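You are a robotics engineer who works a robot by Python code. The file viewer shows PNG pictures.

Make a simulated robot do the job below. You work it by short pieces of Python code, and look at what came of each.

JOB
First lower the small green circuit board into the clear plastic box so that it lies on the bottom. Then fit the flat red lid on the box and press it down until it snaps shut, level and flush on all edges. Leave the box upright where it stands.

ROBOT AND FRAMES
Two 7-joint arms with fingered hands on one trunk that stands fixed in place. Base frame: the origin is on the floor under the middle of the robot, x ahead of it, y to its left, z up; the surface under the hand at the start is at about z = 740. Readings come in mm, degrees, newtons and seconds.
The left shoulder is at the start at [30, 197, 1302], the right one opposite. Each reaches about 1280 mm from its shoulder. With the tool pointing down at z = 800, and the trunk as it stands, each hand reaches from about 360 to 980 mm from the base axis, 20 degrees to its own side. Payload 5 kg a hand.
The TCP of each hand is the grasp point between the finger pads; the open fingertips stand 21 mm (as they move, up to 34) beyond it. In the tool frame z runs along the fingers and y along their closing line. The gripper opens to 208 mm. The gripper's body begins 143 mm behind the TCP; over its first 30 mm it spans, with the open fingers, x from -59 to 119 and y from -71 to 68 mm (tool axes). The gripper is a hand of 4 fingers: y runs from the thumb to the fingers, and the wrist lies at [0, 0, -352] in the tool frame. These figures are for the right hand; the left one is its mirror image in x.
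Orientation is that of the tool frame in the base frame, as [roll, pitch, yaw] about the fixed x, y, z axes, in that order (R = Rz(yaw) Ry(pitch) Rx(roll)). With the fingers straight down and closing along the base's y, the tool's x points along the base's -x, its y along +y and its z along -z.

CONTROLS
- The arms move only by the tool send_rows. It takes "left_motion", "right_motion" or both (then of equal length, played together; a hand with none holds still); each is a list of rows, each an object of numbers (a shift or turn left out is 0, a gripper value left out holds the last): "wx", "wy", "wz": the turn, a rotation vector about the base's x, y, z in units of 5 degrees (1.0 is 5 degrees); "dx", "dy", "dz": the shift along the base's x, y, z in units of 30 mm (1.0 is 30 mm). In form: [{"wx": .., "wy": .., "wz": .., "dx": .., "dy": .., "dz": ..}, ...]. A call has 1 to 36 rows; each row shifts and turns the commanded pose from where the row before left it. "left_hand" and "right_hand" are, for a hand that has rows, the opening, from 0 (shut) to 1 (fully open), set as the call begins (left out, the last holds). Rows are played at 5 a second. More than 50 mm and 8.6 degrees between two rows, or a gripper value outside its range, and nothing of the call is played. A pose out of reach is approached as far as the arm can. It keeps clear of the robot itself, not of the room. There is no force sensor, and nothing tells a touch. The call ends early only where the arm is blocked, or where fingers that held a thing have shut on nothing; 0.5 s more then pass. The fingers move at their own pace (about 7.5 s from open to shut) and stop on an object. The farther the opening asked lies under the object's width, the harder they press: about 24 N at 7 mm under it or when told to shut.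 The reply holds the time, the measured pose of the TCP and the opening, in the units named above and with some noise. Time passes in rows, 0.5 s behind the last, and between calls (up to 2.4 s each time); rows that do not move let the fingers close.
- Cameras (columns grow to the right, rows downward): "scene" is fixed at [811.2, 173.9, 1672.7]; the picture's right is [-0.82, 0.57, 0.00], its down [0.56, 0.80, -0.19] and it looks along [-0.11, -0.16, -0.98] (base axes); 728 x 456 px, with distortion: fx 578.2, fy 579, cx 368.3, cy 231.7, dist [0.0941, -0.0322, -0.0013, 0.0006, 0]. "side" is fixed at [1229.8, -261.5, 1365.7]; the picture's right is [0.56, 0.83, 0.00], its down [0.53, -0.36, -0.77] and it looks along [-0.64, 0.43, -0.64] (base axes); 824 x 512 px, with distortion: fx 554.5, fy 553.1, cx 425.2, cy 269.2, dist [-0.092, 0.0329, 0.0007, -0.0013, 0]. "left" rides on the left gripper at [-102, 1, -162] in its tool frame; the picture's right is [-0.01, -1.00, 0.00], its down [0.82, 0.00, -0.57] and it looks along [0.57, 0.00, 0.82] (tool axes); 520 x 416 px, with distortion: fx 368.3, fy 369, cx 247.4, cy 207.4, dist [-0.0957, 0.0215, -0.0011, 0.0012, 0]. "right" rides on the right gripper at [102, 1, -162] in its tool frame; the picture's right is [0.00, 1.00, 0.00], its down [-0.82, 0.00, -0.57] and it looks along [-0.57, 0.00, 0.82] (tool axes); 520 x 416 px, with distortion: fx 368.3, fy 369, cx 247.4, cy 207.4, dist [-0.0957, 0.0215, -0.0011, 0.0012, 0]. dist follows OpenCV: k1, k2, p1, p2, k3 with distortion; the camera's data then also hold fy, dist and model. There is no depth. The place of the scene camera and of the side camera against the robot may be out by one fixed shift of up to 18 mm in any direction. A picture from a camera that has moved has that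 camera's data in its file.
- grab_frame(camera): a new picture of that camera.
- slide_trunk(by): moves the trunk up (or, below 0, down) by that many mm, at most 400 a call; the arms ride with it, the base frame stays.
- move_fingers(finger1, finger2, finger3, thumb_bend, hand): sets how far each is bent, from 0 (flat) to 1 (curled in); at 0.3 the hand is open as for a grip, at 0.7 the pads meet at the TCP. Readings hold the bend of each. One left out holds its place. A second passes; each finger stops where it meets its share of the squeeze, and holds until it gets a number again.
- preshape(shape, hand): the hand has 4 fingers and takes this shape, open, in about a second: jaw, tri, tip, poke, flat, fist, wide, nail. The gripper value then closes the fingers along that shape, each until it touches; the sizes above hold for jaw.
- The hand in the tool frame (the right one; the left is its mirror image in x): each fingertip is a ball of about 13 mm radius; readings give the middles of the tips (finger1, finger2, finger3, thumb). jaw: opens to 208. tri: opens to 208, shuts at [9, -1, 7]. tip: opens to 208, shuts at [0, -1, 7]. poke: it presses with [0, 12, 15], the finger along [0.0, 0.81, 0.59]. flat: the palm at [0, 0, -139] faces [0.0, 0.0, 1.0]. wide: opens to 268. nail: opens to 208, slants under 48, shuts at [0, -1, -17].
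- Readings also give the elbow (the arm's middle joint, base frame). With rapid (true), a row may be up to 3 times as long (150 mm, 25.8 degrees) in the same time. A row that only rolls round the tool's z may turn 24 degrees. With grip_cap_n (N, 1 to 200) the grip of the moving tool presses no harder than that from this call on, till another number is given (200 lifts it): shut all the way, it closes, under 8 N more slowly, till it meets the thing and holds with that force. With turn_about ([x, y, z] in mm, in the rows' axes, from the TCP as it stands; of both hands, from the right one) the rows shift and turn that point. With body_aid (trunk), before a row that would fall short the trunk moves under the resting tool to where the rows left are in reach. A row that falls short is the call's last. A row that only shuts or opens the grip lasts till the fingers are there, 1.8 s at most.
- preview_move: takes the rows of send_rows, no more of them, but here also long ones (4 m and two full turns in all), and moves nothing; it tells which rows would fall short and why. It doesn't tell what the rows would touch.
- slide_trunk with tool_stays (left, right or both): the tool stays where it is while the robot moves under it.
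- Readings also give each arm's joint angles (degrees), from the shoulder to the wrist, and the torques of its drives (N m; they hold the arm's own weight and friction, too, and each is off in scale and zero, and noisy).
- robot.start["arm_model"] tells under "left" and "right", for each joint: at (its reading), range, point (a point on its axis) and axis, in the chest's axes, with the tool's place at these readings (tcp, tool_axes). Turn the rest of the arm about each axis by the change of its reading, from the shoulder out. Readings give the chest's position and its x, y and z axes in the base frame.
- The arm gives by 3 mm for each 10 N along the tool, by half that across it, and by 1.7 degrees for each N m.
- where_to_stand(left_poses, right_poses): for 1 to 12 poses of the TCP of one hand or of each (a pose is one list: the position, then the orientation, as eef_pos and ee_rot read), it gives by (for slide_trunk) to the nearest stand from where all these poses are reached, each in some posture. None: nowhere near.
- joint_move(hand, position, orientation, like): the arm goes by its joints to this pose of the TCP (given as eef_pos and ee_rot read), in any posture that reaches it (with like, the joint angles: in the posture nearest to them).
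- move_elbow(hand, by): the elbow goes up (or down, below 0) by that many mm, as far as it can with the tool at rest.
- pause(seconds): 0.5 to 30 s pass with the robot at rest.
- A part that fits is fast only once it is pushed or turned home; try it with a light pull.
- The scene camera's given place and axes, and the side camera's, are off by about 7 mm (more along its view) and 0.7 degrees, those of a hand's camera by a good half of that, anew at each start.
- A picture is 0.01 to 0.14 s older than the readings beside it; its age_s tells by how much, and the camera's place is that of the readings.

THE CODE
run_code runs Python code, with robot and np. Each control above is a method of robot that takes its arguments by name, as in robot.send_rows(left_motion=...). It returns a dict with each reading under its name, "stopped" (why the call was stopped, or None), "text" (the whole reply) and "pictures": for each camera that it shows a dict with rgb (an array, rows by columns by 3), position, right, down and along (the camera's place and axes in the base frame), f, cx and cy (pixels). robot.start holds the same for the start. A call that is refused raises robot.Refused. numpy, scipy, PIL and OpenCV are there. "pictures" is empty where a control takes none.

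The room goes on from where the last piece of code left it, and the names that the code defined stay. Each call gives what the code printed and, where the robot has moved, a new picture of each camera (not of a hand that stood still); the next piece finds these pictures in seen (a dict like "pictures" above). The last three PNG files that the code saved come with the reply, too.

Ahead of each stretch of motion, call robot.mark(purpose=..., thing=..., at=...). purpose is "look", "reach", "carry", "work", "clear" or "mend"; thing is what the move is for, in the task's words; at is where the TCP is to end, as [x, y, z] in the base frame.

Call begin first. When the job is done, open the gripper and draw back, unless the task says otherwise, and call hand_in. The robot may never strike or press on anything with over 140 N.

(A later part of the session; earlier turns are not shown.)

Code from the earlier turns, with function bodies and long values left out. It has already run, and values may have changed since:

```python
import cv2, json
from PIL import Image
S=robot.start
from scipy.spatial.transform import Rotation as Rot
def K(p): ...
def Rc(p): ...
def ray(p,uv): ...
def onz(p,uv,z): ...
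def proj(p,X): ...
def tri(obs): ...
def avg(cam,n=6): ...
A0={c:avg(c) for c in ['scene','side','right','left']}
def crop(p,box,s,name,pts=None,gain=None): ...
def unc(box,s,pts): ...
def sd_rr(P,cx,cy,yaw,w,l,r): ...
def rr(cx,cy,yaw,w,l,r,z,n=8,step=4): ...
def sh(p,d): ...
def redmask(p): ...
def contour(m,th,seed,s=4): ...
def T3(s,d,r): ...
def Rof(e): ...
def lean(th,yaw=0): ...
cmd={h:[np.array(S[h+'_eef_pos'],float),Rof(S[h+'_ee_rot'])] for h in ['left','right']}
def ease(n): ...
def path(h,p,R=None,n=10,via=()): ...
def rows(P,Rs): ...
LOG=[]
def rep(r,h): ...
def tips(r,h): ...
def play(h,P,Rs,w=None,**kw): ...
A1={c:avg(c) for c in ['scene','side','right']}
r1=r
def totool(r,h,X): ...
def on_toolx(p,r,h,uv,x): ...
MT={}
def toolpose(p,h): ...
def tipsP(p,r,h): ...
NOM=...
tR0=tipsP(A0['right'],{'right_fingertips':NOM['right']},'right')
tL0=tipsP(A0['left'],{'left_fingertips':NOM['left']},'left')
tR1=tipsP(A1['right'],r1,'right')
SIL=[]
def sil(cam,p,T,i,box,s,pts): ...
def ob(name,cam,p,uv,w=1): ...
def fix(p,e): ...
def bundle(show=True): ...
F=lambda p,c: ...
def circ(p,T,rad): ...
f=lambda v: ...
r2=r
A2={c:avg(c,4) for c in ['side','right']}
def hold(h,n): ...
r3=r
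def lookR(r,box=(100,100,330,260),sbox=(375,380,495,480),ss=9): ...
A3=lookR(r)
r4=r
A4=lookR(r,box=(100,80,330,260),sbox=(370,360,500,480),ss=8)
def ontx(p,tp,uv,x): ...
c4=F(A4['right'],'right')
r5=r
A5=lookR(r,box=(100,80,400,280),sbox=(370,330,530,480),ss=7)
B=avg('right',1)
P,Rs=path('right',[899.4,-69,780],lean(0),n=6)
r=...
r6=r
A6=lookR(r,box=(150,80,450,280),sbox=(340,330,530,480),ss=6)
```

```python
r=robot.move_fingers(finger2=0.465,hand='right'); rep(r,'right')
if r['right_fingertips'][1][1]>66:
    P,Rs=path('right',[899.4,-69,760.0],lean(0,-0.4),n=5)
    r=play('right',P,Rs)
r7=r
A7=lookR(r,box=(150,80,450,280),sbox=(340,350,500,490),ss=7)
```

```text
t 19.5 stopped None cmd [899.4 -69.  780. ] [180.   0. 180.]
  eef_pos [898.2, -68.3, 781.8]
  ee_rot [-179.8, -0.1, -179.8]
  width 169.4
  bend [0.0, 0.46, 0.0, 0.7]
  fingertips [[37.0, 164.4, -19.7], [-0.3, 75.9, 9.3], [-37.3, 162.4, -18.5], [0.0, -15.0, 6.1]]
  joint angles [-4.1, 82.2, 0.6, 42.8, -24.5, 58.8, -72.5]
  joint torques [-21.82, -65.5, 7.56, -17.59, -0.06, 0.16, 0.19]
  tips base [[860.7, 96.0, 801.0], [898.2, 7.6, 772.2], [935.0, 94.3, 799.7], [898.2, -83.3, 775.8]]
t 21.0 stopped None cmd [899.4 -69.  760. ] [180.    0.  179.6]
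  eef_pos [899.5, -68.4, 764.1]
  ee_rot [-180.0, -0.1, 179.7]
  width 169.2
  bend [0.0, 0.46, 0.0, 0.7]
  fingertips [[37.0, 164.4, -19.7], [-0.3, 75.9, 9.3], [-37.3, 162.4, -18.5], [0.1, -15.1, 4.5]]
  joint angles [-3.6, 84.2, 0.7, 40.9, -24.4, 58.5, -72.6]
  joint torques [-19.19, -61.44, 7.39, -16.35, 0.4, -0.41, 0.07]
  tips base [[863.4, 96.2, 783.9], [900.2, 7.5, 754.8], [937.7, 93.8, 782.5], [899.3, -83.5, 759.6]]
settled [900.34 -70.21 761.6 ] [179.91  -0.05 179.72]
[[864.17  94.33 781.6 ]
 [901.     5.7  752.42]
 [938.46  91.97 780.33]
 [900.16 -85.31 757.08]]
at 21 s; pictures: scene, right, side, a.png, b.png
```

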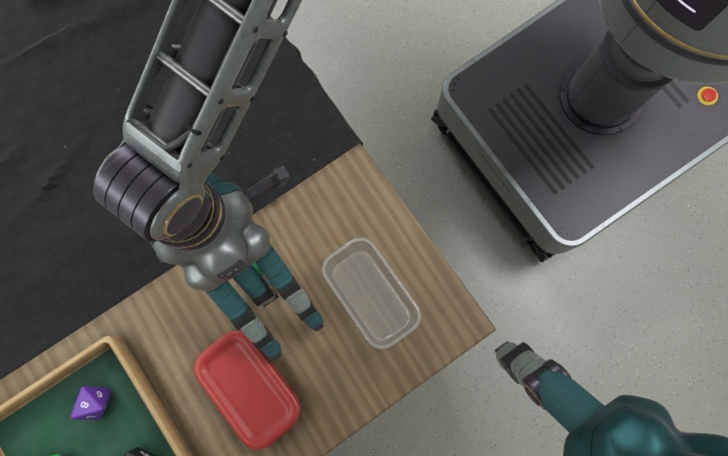

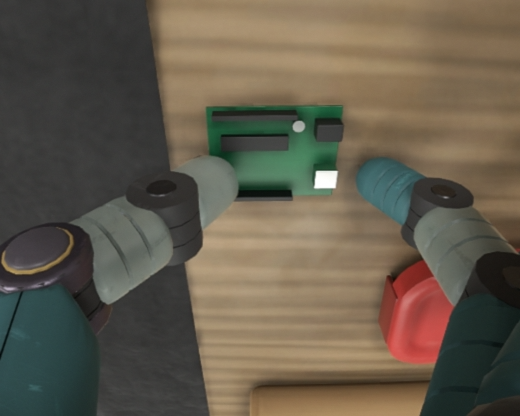

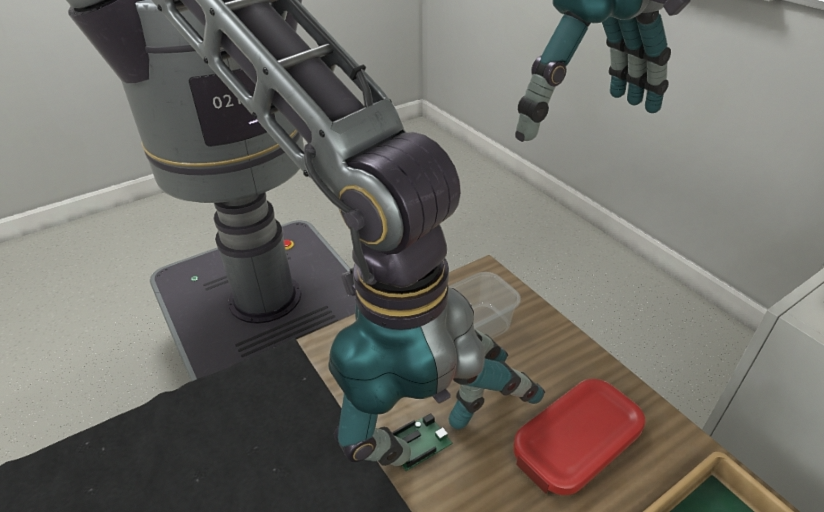

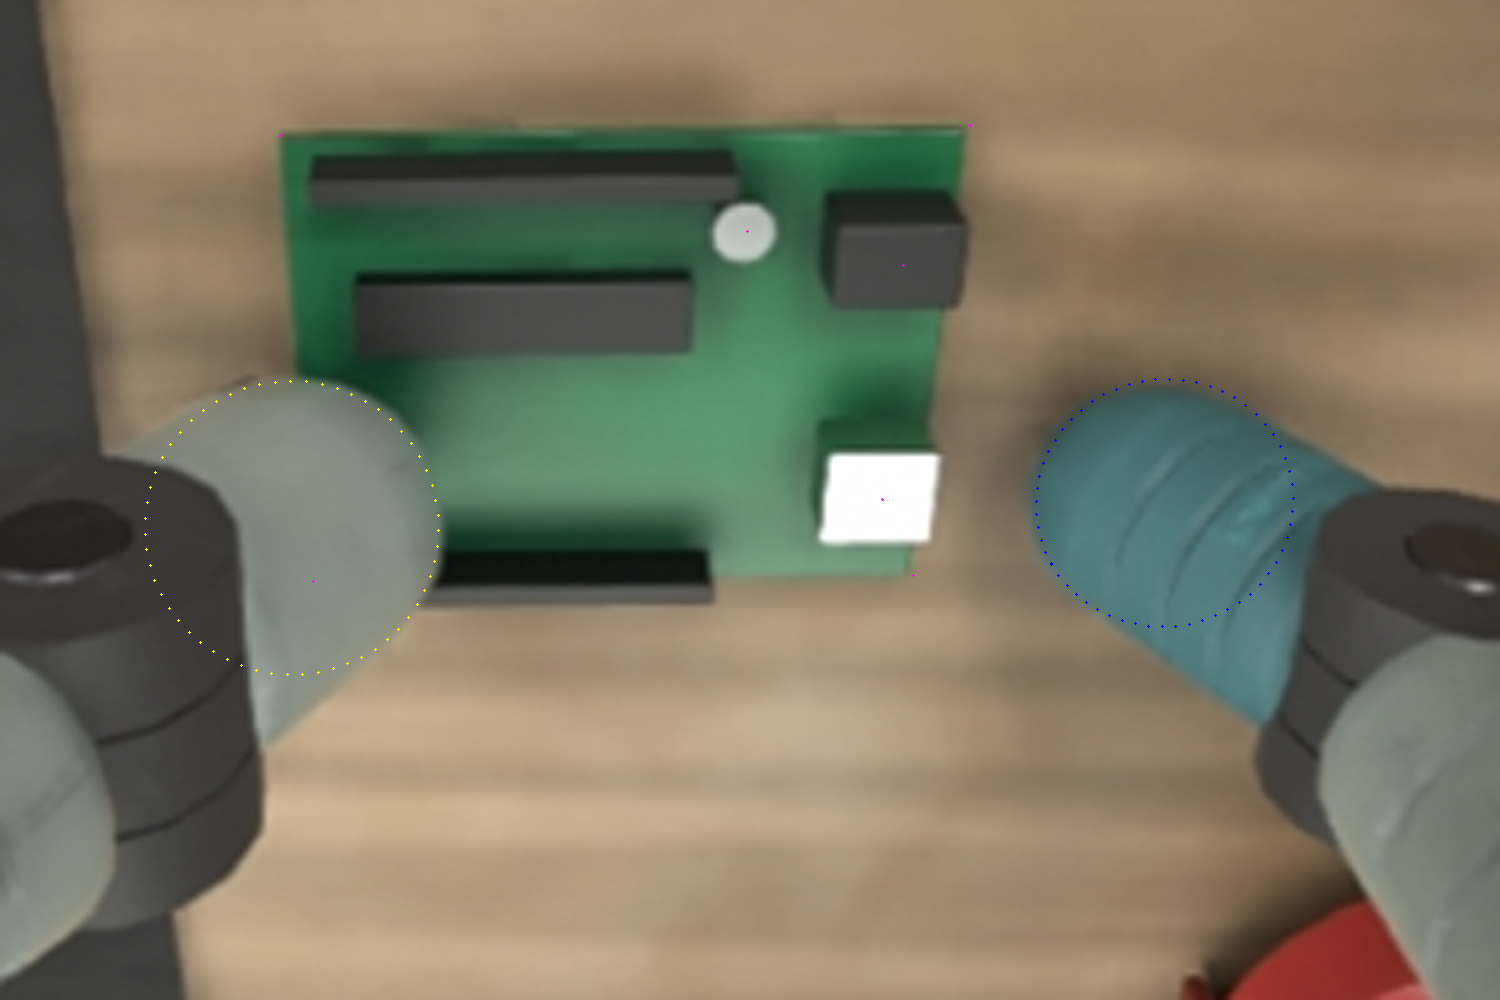

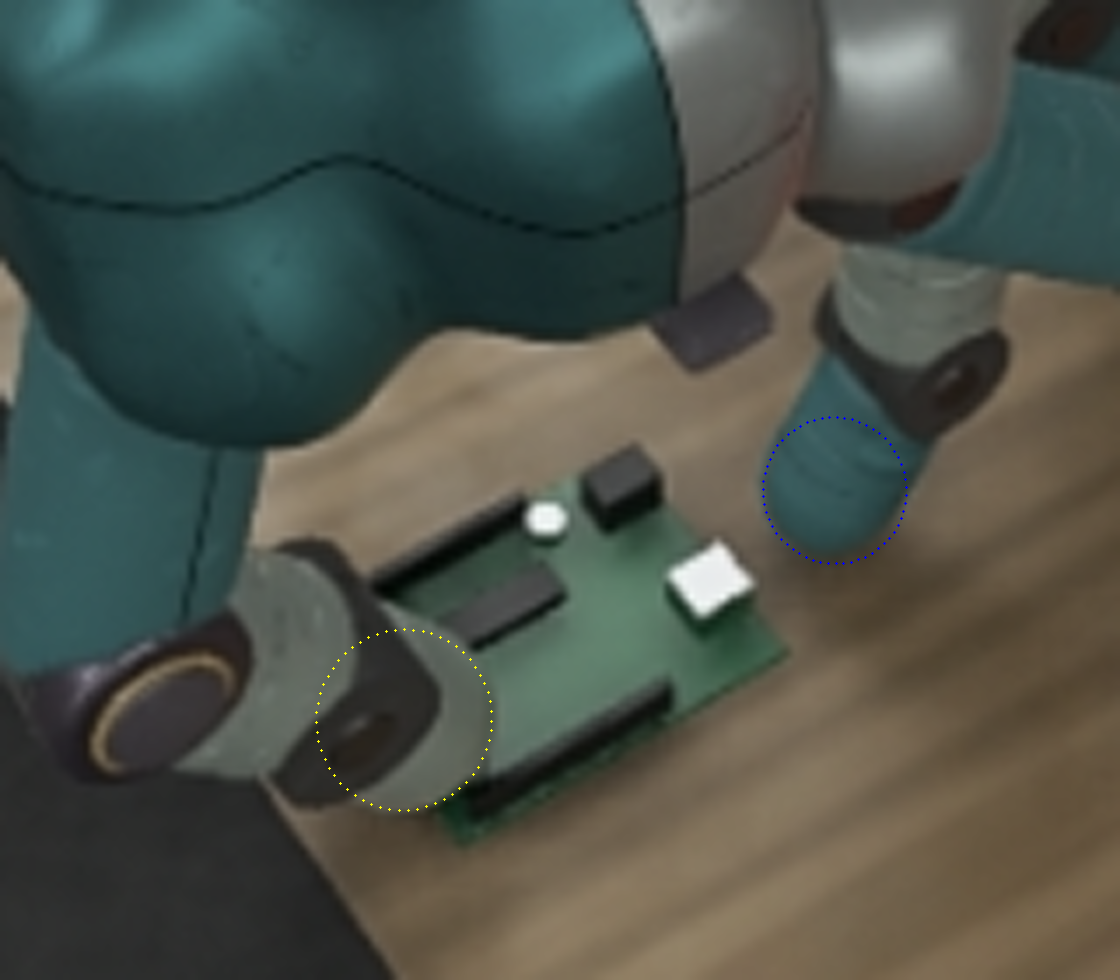

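```python
MN={'right':(np.array([102,1,-162.]),MT['right'][1]),'left':(np.array([-102,1,-162.]),MT['left'][1])}
def setcam(p,r,h):
    Rt=Rof(r[h+'_ee_rot']).as_matrix(); p['position']=np.array(r[h+'_eef_pos'])+Rt@MN[h][0]
    p['right'],p['down'],p['along']=MN[h][1]@Rt.T; return p
old={'R0':tR0.copy(),'L0':tL0.copy(),'R1':tR1.copy()}
setcam(A0['right'],S,'right');setcam(A0['left'],S,'left')
for A,r_ in [(A1,r1),(A2,r2),(A3,r3),(A4,r4),(A5,r5),(A6,r6),(A7,r7)]: setcam(A['right'],r_,'right')
MT=MN
tR0[:]=tipsP(A0['right'],{'right_fingertips':NOM['right']},'right'); tL0[:]=tipsP(A0['left'],{'left_fingertips':NOM['left']},'left'); tR1[:]=tipsP(A1['right'],r1,'right')
print(SIL[0][2],tR0[0])
b2=unc((100,100),5,[(86,32),(764,455),(763,17),(538,124),(703,384),(688,159)])
for n,uv in zip(['c1','c3','c4','cap','usb','jack'],b2): ob(n,'right',A2['right'],uv,0.7)
E,D=bundle(False)
for k in D: print(k,D[k])
cs,cd=F(A0['scene'],'scene'),F(A0['side'],'side')
for r_ in LOG: print(r_['time_s'],r_['right_eef_pos'],r_['right_joint torques'])
```

```text
[ 661.5   -52.26 1012.1 ] [ 661.5   -52.26 1012.1 ]
sd [0.52 0.43 0.83]
{'scene': array([-1.82,  2.47, 13.19,  0.16,  0.35, -0.05]), 'side': array([-0.44,  6.82, 17.49,  0.15,  0.14, -0.08]), 'right': array([ 5.42, -0.6 ,  7.03,  0.27,  0.19,  0.1 ]), 'left': array([ 2.15, -1.17,  6.76, -0.06, -0.17,  0.14])}
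c1 [864.59 -84.52 740.88]
c2 [917.35 -84.56 741.03]
c3 [917.35 -15.48 741.  ]
c4 [864.03 -15.68 740.94]
cap [872.73 -38.2  746.94]
usb [901.84 -22.18 749.85]
tc [642.03 264.38 739.  ]
jack [874.73 -23.15 750.75]
0.9 [698.2, -168.9, 1020.4] [-17.03, -47.33, 10.88, -15.43, 0.1, 0.31, -0.19]
8.6 [895.2, -23.2, 817.0] [-20.77, -66.0, 7.89, -18.2, -0.17, -0.54, -0.18]
10.7 [899.5, -23.5, 765.8] [-22.41, -64.27, 7.26, -14.97, 0.06, -0.38, 0.02]
11.4 [898.8, -21.1, 762.5] [-19.84, -60.84, 6.78, -16.76, -0.26, -0.37, -0.09]
13.6 [899.1, -21.2, 762.6] [-18.45, -61.83, 7.94, -15.51, 0.14, -0.12, -0.08]
15.4 [899.9, -23.3, 787.8] [-22.29, -65.46, 6.91, -18.28, -0.17, 0.01, 0.15]
16.8 [900.9, -22.8, 785.8] [-20.75, -65.63, 8.28, -16.98, -0.16, -0.07, 0.15]
18.5 [898.0, -68.2, 781.5] [-21.72, -66.63, 7.58, -18.11, 0.24, 0.26, 0.15]
19.5 [898.2, -68.3, 781.8] [-21.82, -65.5, 7.56, -17.59, -0.06, 0.16, 0.19]
21.0 [899.5, -68.4, 764.1] [-19.19, -61.44, 7.39, -16.35, 0.4, -0.41, 0.07]
at 21 s; pictures: none, as the robot has not moved
```

```python
cmd['right'][0]=cmd['right'][0]+[-0.15,-0.25,2.1]
def lookR(r,box=(150,80,450,280),sbox=(340,350,500,490),ss=7,s=5):
    A={c:avg(c,4) for c in ['side','right']}; setcam(A['right'],r,'right'); T=tips(r,'right')
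    c2=F(A['right'],'right')
    crop(A['right'],box,s,'a.png',pts=[circ(c2,T[1],13),circ(c2,T[3],15),proj(c2,[D[k] for k in D])])
    crop(A['side'],sbox,ss,'b.png',pts=[circ(cd,T[1],13),circ(cd,T[3],15)])
    return A
P,Rs=path('right',cmd['right'][0]+[-0.5,0.8,-4],Rot.from_euler('x',0.5,degrees=True)*lean(0,-0.4),n=3)
r=play('right',P,Rs)
if r['right_eef_pos'][2]-cmd['right'][0][2]>3:
    r=robot.move_fingers(finger2=0.62,hand='right'); rep(r,'right')
r8=r; A8=lookR(r)
```

```text
t 22.2 stopped None cmd [898.75 -68.45 758.1 ] [179.5  -0.  179.6]
  eef_pos [899.7, -68.4, 764.1]
  ee_rot [-179.9, -0.2, 179.4]
  width 169.2
  bend [0.0, 0.46, 0.0, 0.7]
  fingertips [[37.0, 164.4, -19.7], [0.0, 75.0, 7.5], [-37.3, 162.4, -18.5], [0.1, -15.1, 4.5]]
  joint angles [-3.6, 84.6, 0.7, 40.1, -24.3, 58.9, -72.5]
  joint torques [-21.34, -57.22, 6.74, -12.32, 0.45, -1.3, 0.0]
  tips base [[864.5, 96.4, 783.6], [900.5, 6.6, 756.5], [938.8, 93.6, 782.2], [899.4, -83.5, 759.6]]
t 23.5 stopped None cmd [898.75 -68.45 758.1 ] [179.5  -0.  179.6]
  eef_pos [898.1, -65.7, 762.1]
  ee_rot [180.0, -0.2, 179.5]
  width 172.0
  bend [0.0, 0.53, 0.0, 0.68]
  fingertips [[37.0, 164.4, -19.7], [0.4, 58.0, 7.3], [-37.3, 162.4, -18.5], [0.3, -18.0, 3.8]]
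  joint angles [-3.6, 84.7, 0.7, 40.1, -24.2, 58.9, -72.5]
  joint torques [-17.52, -58.52, 5.88, -12.42, -0.67, -0.15, 0.21]
  tips base [[862.6, 99.0, 781.9], [898.2, -7.7, 754.8], [936.9, 96.4, 780.5], [897.6, -83.7, 758.3]]
at 24 s; pictures: scene, right, side, a.png, b.png
```

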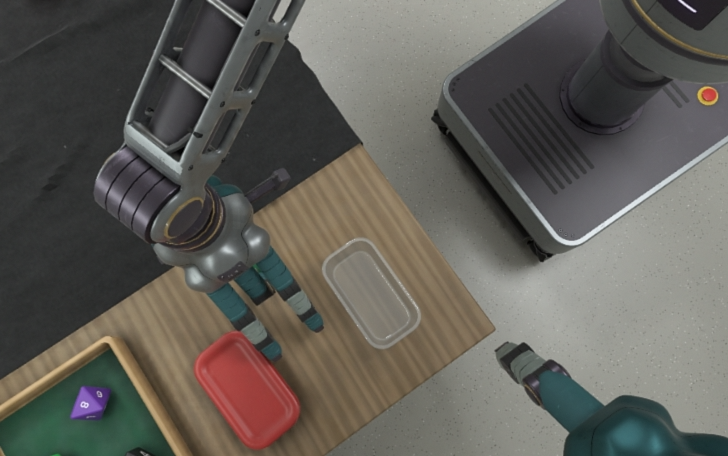

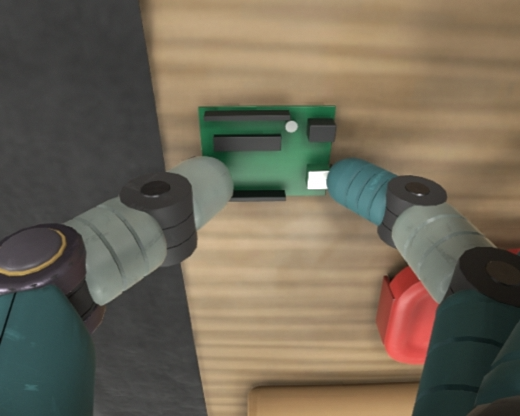

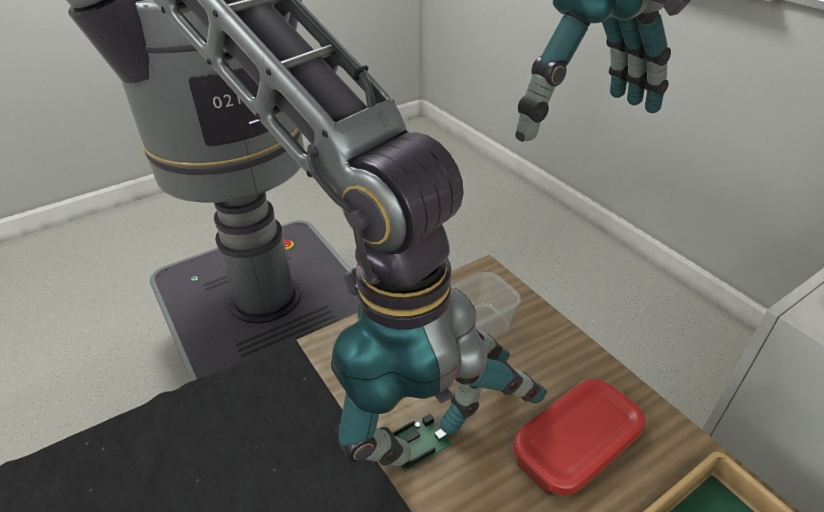

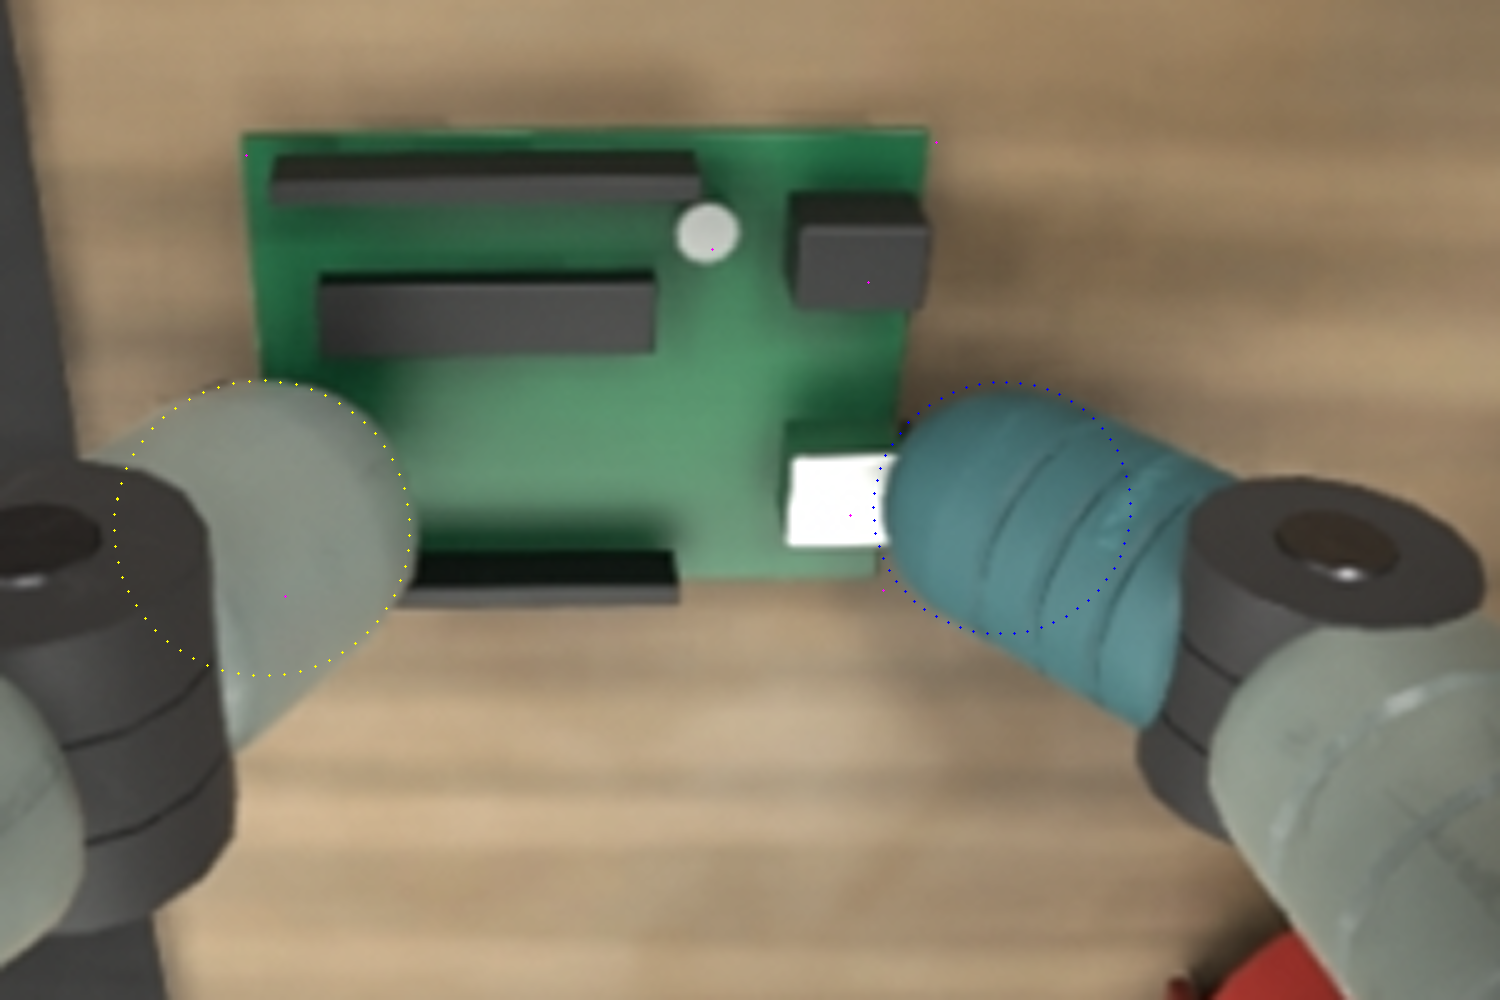

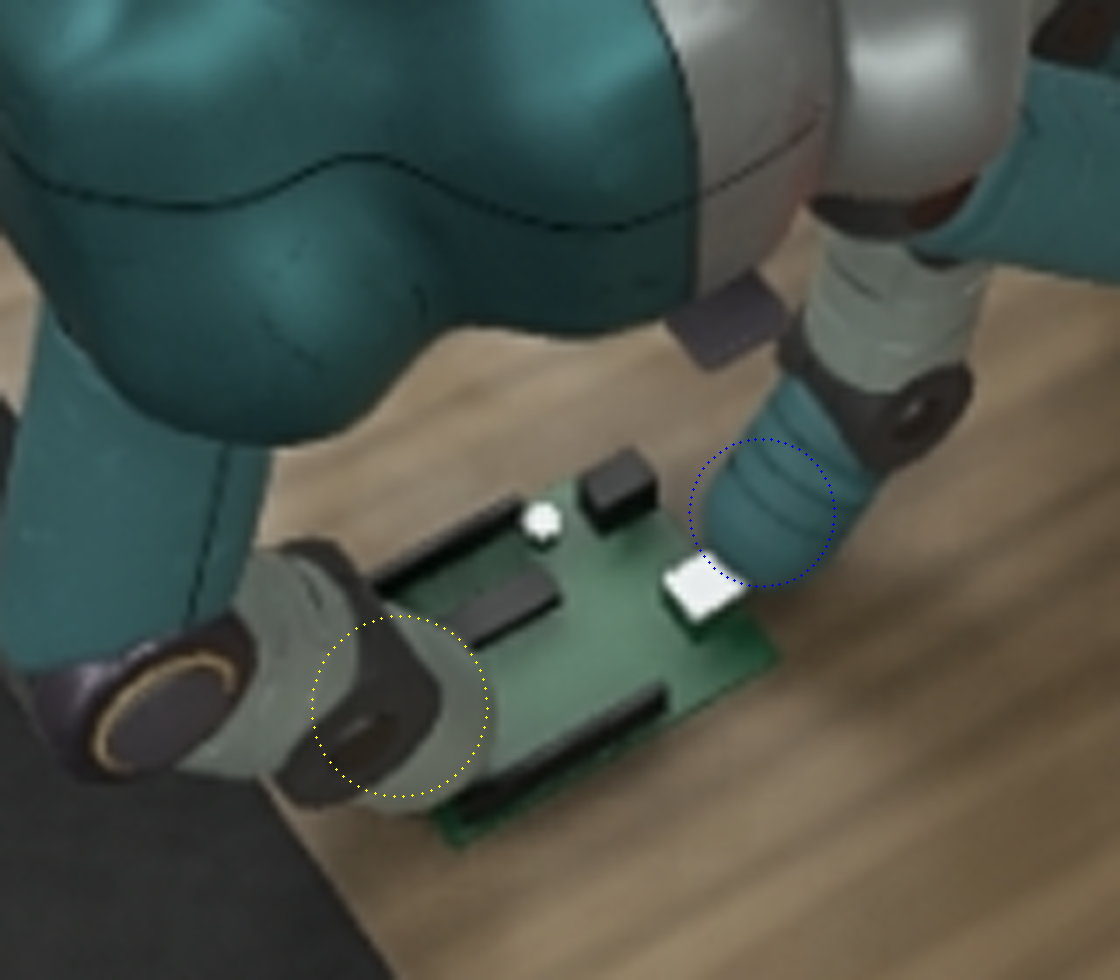

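```python
def strip(ps,box,s,name,g=2.0):
    x0,y0,x1,y1=box
    im=np.hstack([cv2.resize(np.clip(255*(p['rgb'][y0:y1,x0:x1]/255.*g)**0.9,0,255).astype(np.uint8),None,fx=s,fy=s,interpolation=cv2.INTER_CUBIC) for p in ps])
    Image.fromarray(im).save(name)
strip([A6['right'],A7['right'],A8['right']],(180,140,220,180),12,'a.png',1.6)
strip([A6['side'],A7['side'],A8['side']],(378,435,418,475),12,'b.png',1.8)
```

```text
at 24 s; pictures: a.png, b.png
```

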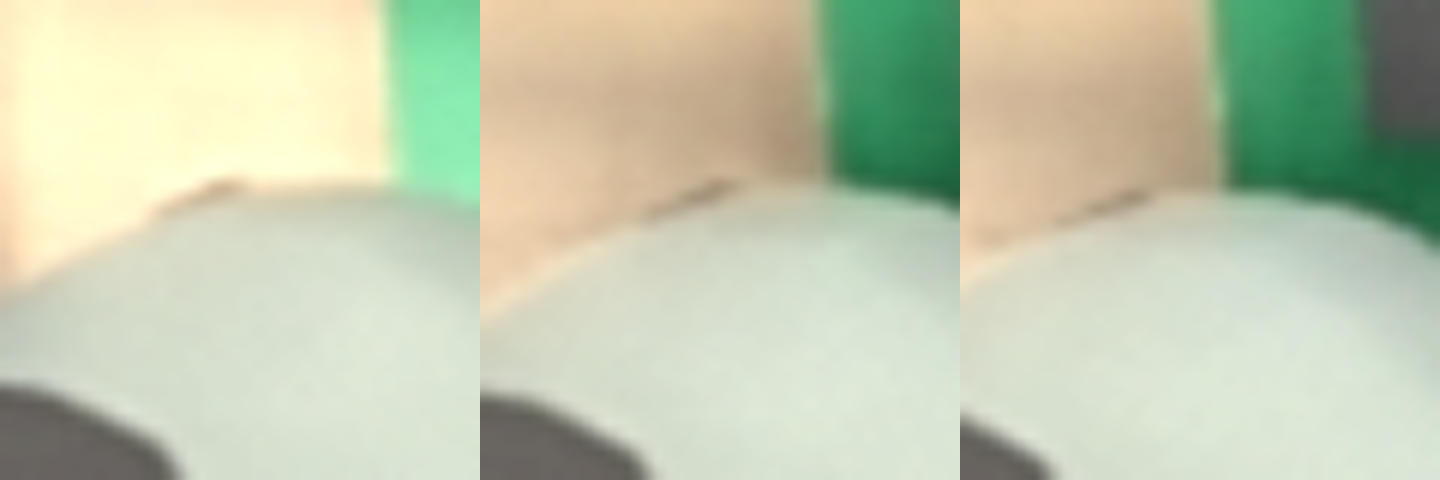

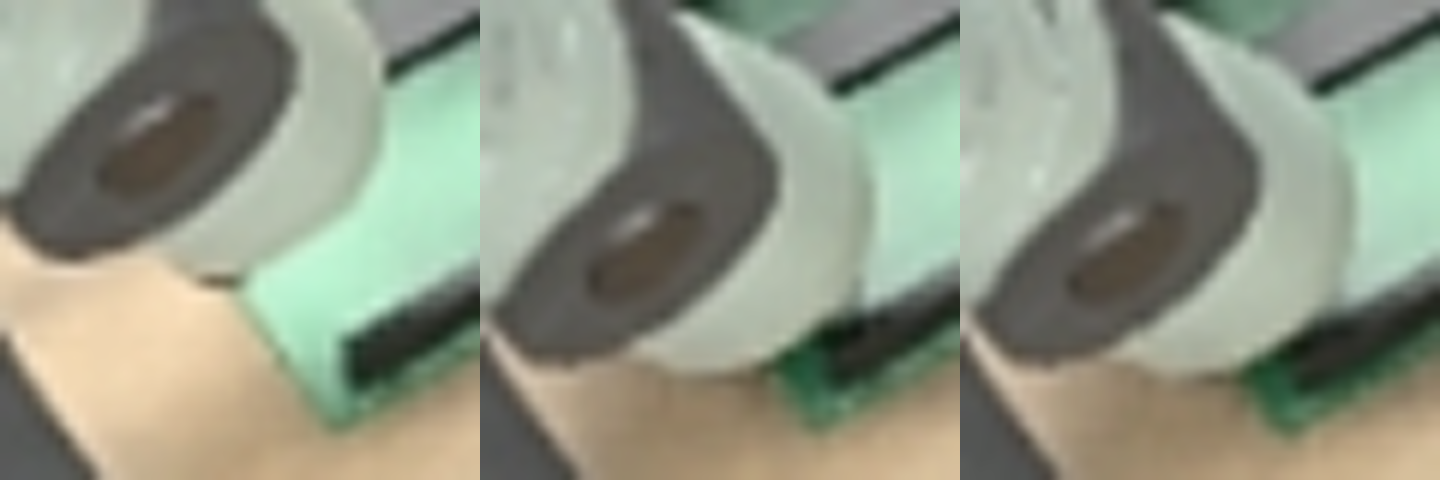

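```python
P,Rs=path('right',cmd['right'][0]+[0,0,4.5],n=3); P+= [P[-1]]*2; Rs+=[Rs[-1]]*2
r=play('right',P,Rs)
r9=r; A9=lookR(r)
strip([A7['right'],A8['right'],A9['right']],(180,140,220,180),12,'c.png',1.6)
```

```text
t 25.1 stopped None cmd [898.75 -68.45 762.6 ] [179.5  -0.  179.6]
  eef_pos [899.6, -67.7, 763.0]
  ee_rot [179.6, -0.2, 179.6]
  width 174.0
  bend [0.0, 0.54, 0.0, 0.68]
  fingertips [[37.0, 164.4, -19.7], [-0.2, 56.0, 6.7], [-37.3, 162.4, -18.5], [0.2, -19.4, 4.7]]
  joint angles [-3.4, 84.0, 0.9, 41.2, -24.2, 58.3, -72.6]
  joint torques [-22.0, -61.97, 7.02, -16.22, 0.23, -0.03, 0.11]
  tips base [[863.8, 96.8, 784.0], [900.2, -11.7, 756.7], [938.1, 94.3, 782.5], [899.2, -87.1, 758.2]]
at 25 s; pictures: scene, right, side, a.png, b.png, c.png
```

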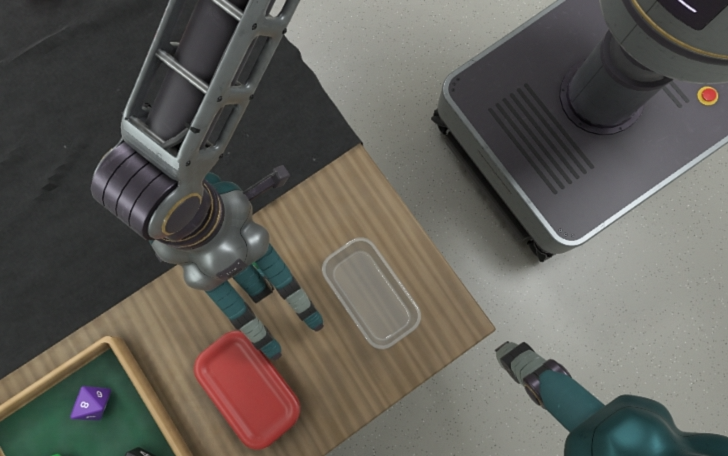

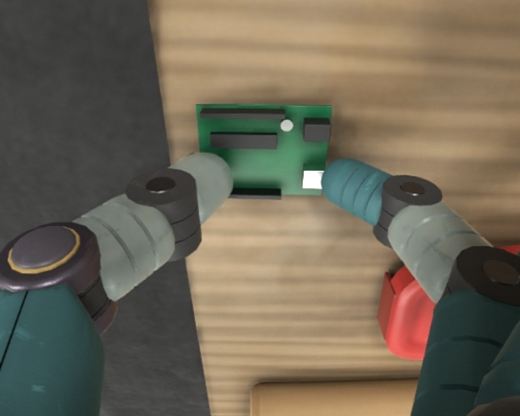

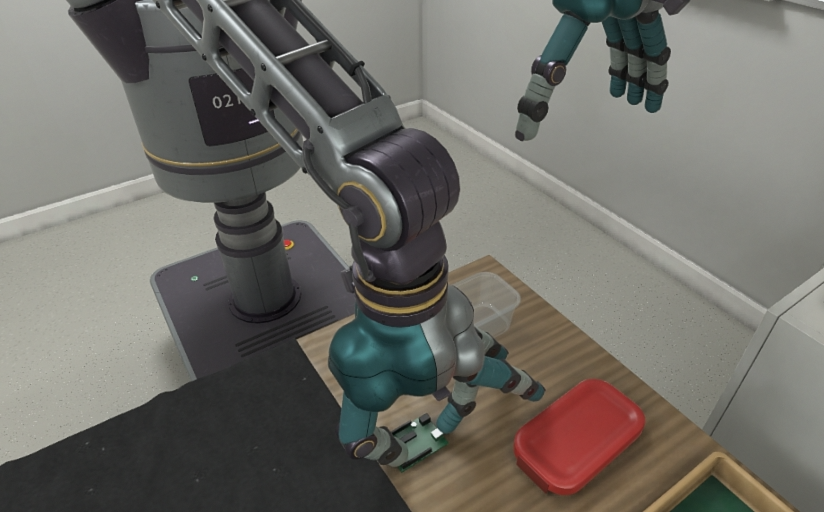

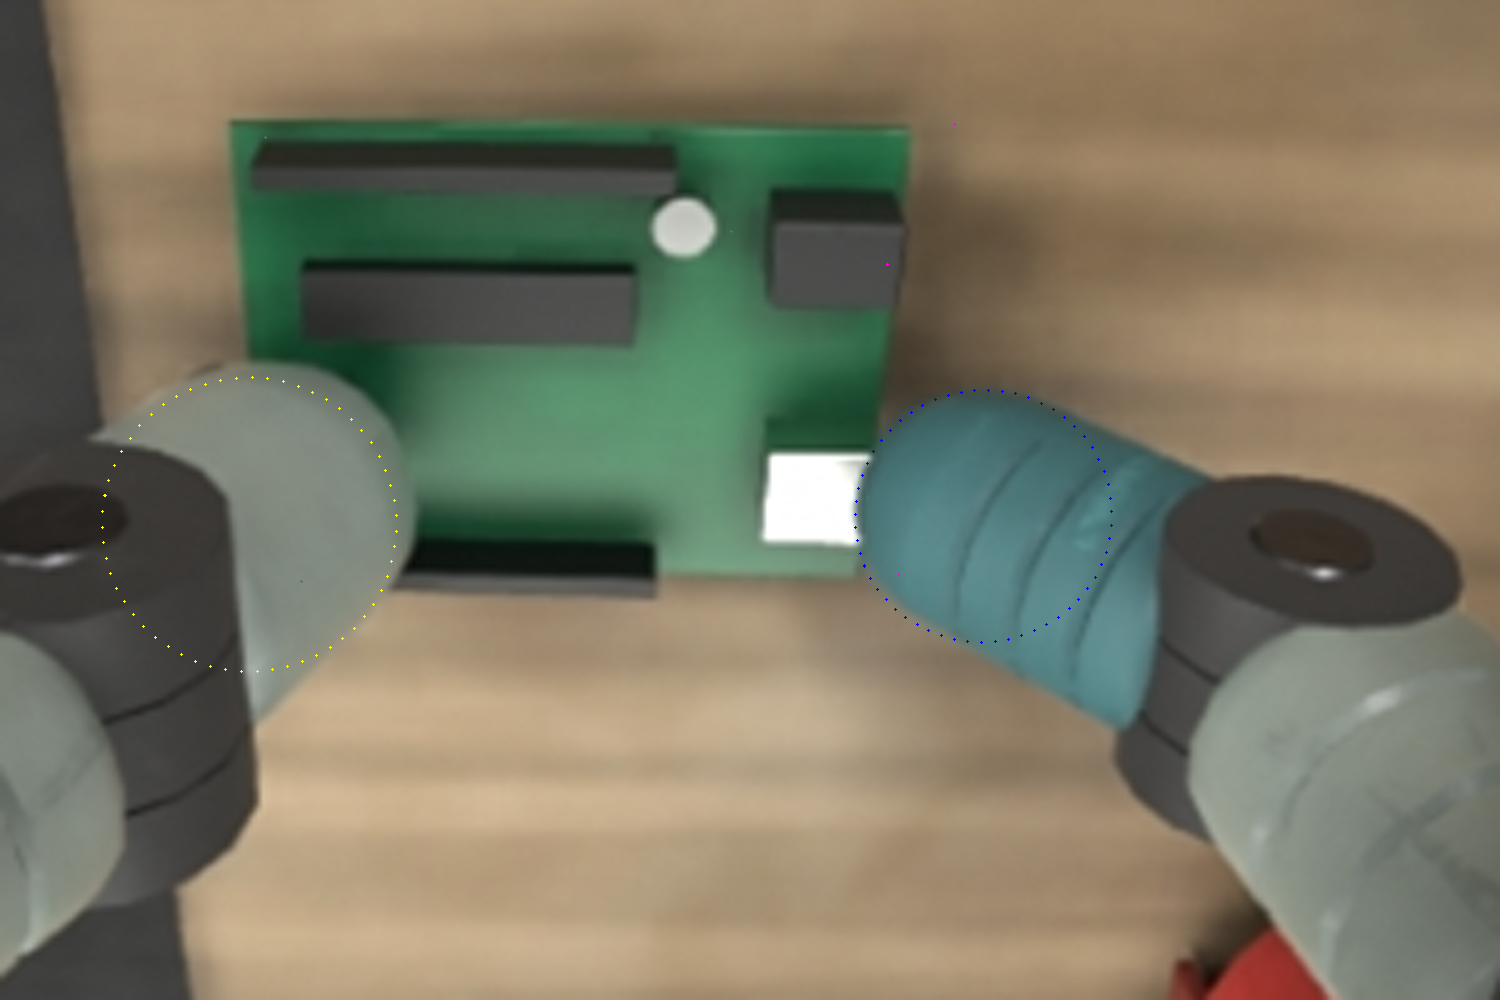

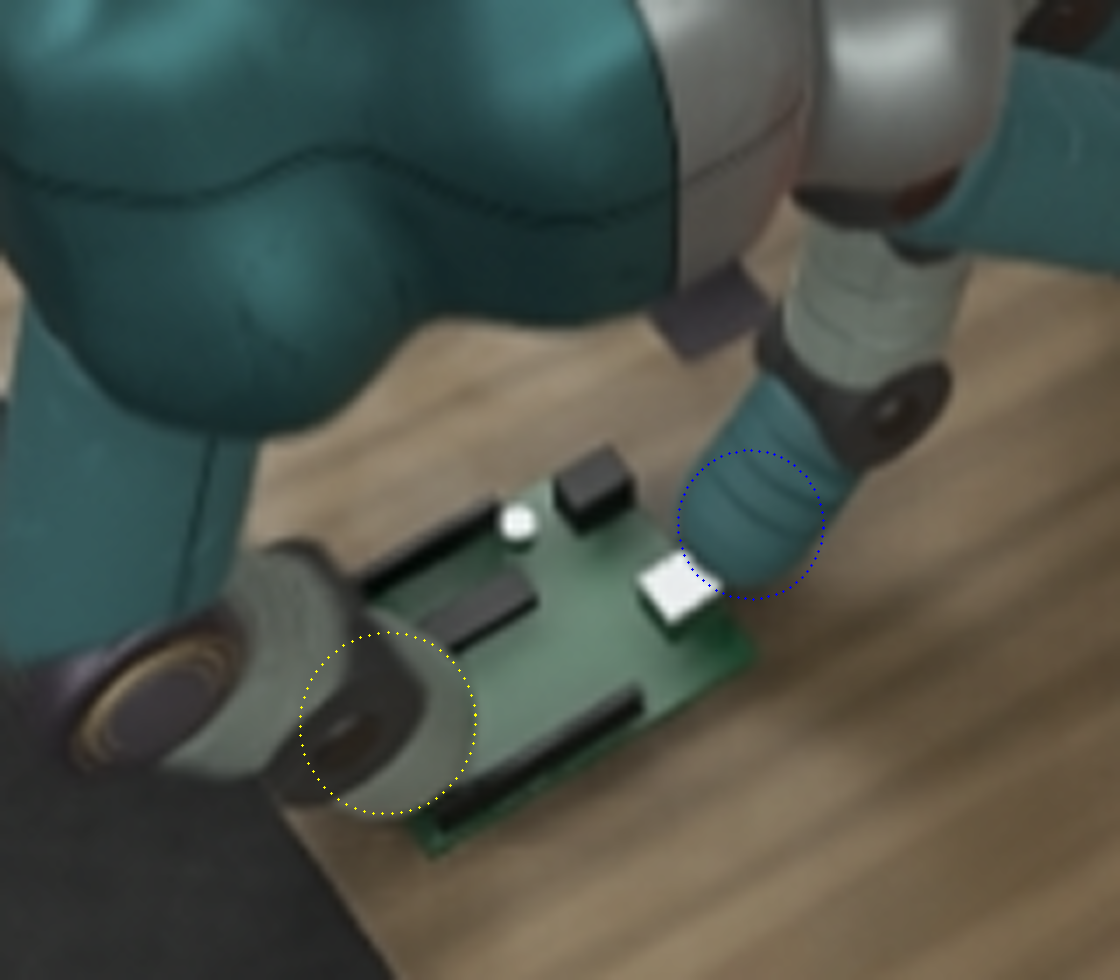

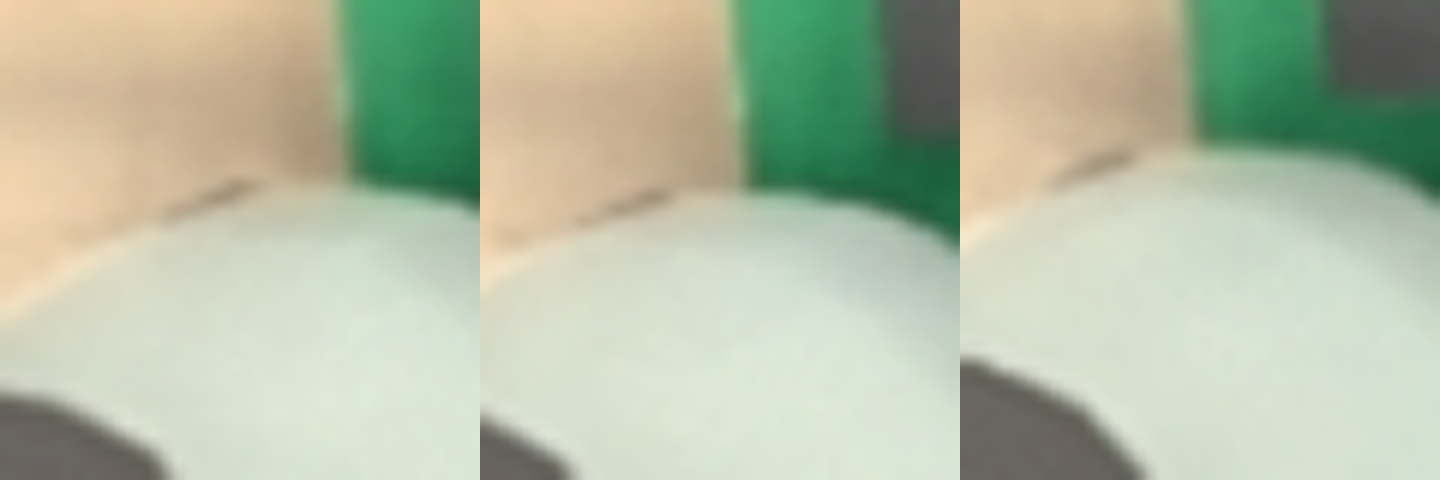

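```python
robot.mark(purpose='carry',thing='small green circuit board',at=[780,100,766])
P,Rs=path('right',cmd['right'][0]+[0,0,18],n=6)
r=play('right',P,Rs)
r10=r; A10=lookR(r)
strip([A8['right'],A9['right'],A10['right']],(180,140,220,180),12,'c.png',1.6)
```

```text
t 27.2 stopped None cmd [898.75 -68.45 780.6 ] [179.5  -0.  179.6]
  eef_pos [900.9, -68.0, 780.2]
  ee_rot [179.5, -0.2, 179.6]
  width 169.0
  bend [0.0, 0.57, 0.0, 0.7]
  fingertips [[37.0, 164.4, -19.7], [0.4, 46.7, 5.9], [-37.3, 162.4, -18.5], [-0.6, -15.1, 4.6]]
  joint angles [-3.7, 82.4, 1.0, 42.5, -24.1, 58.8, -72.5]
  joint torques [-22.51, -65.02, 8.31, -18.4, 0.26, 0.11, 0.04]
  tips base [[865.1, 96.5, 801.5], [900.8, -21.2, 774.7], [939.4, 94.0, 800.0], [901.4, -83.1, 775.5]]
at 27 s; pictures: scene, right, side, a.png, b.png, c.png
```

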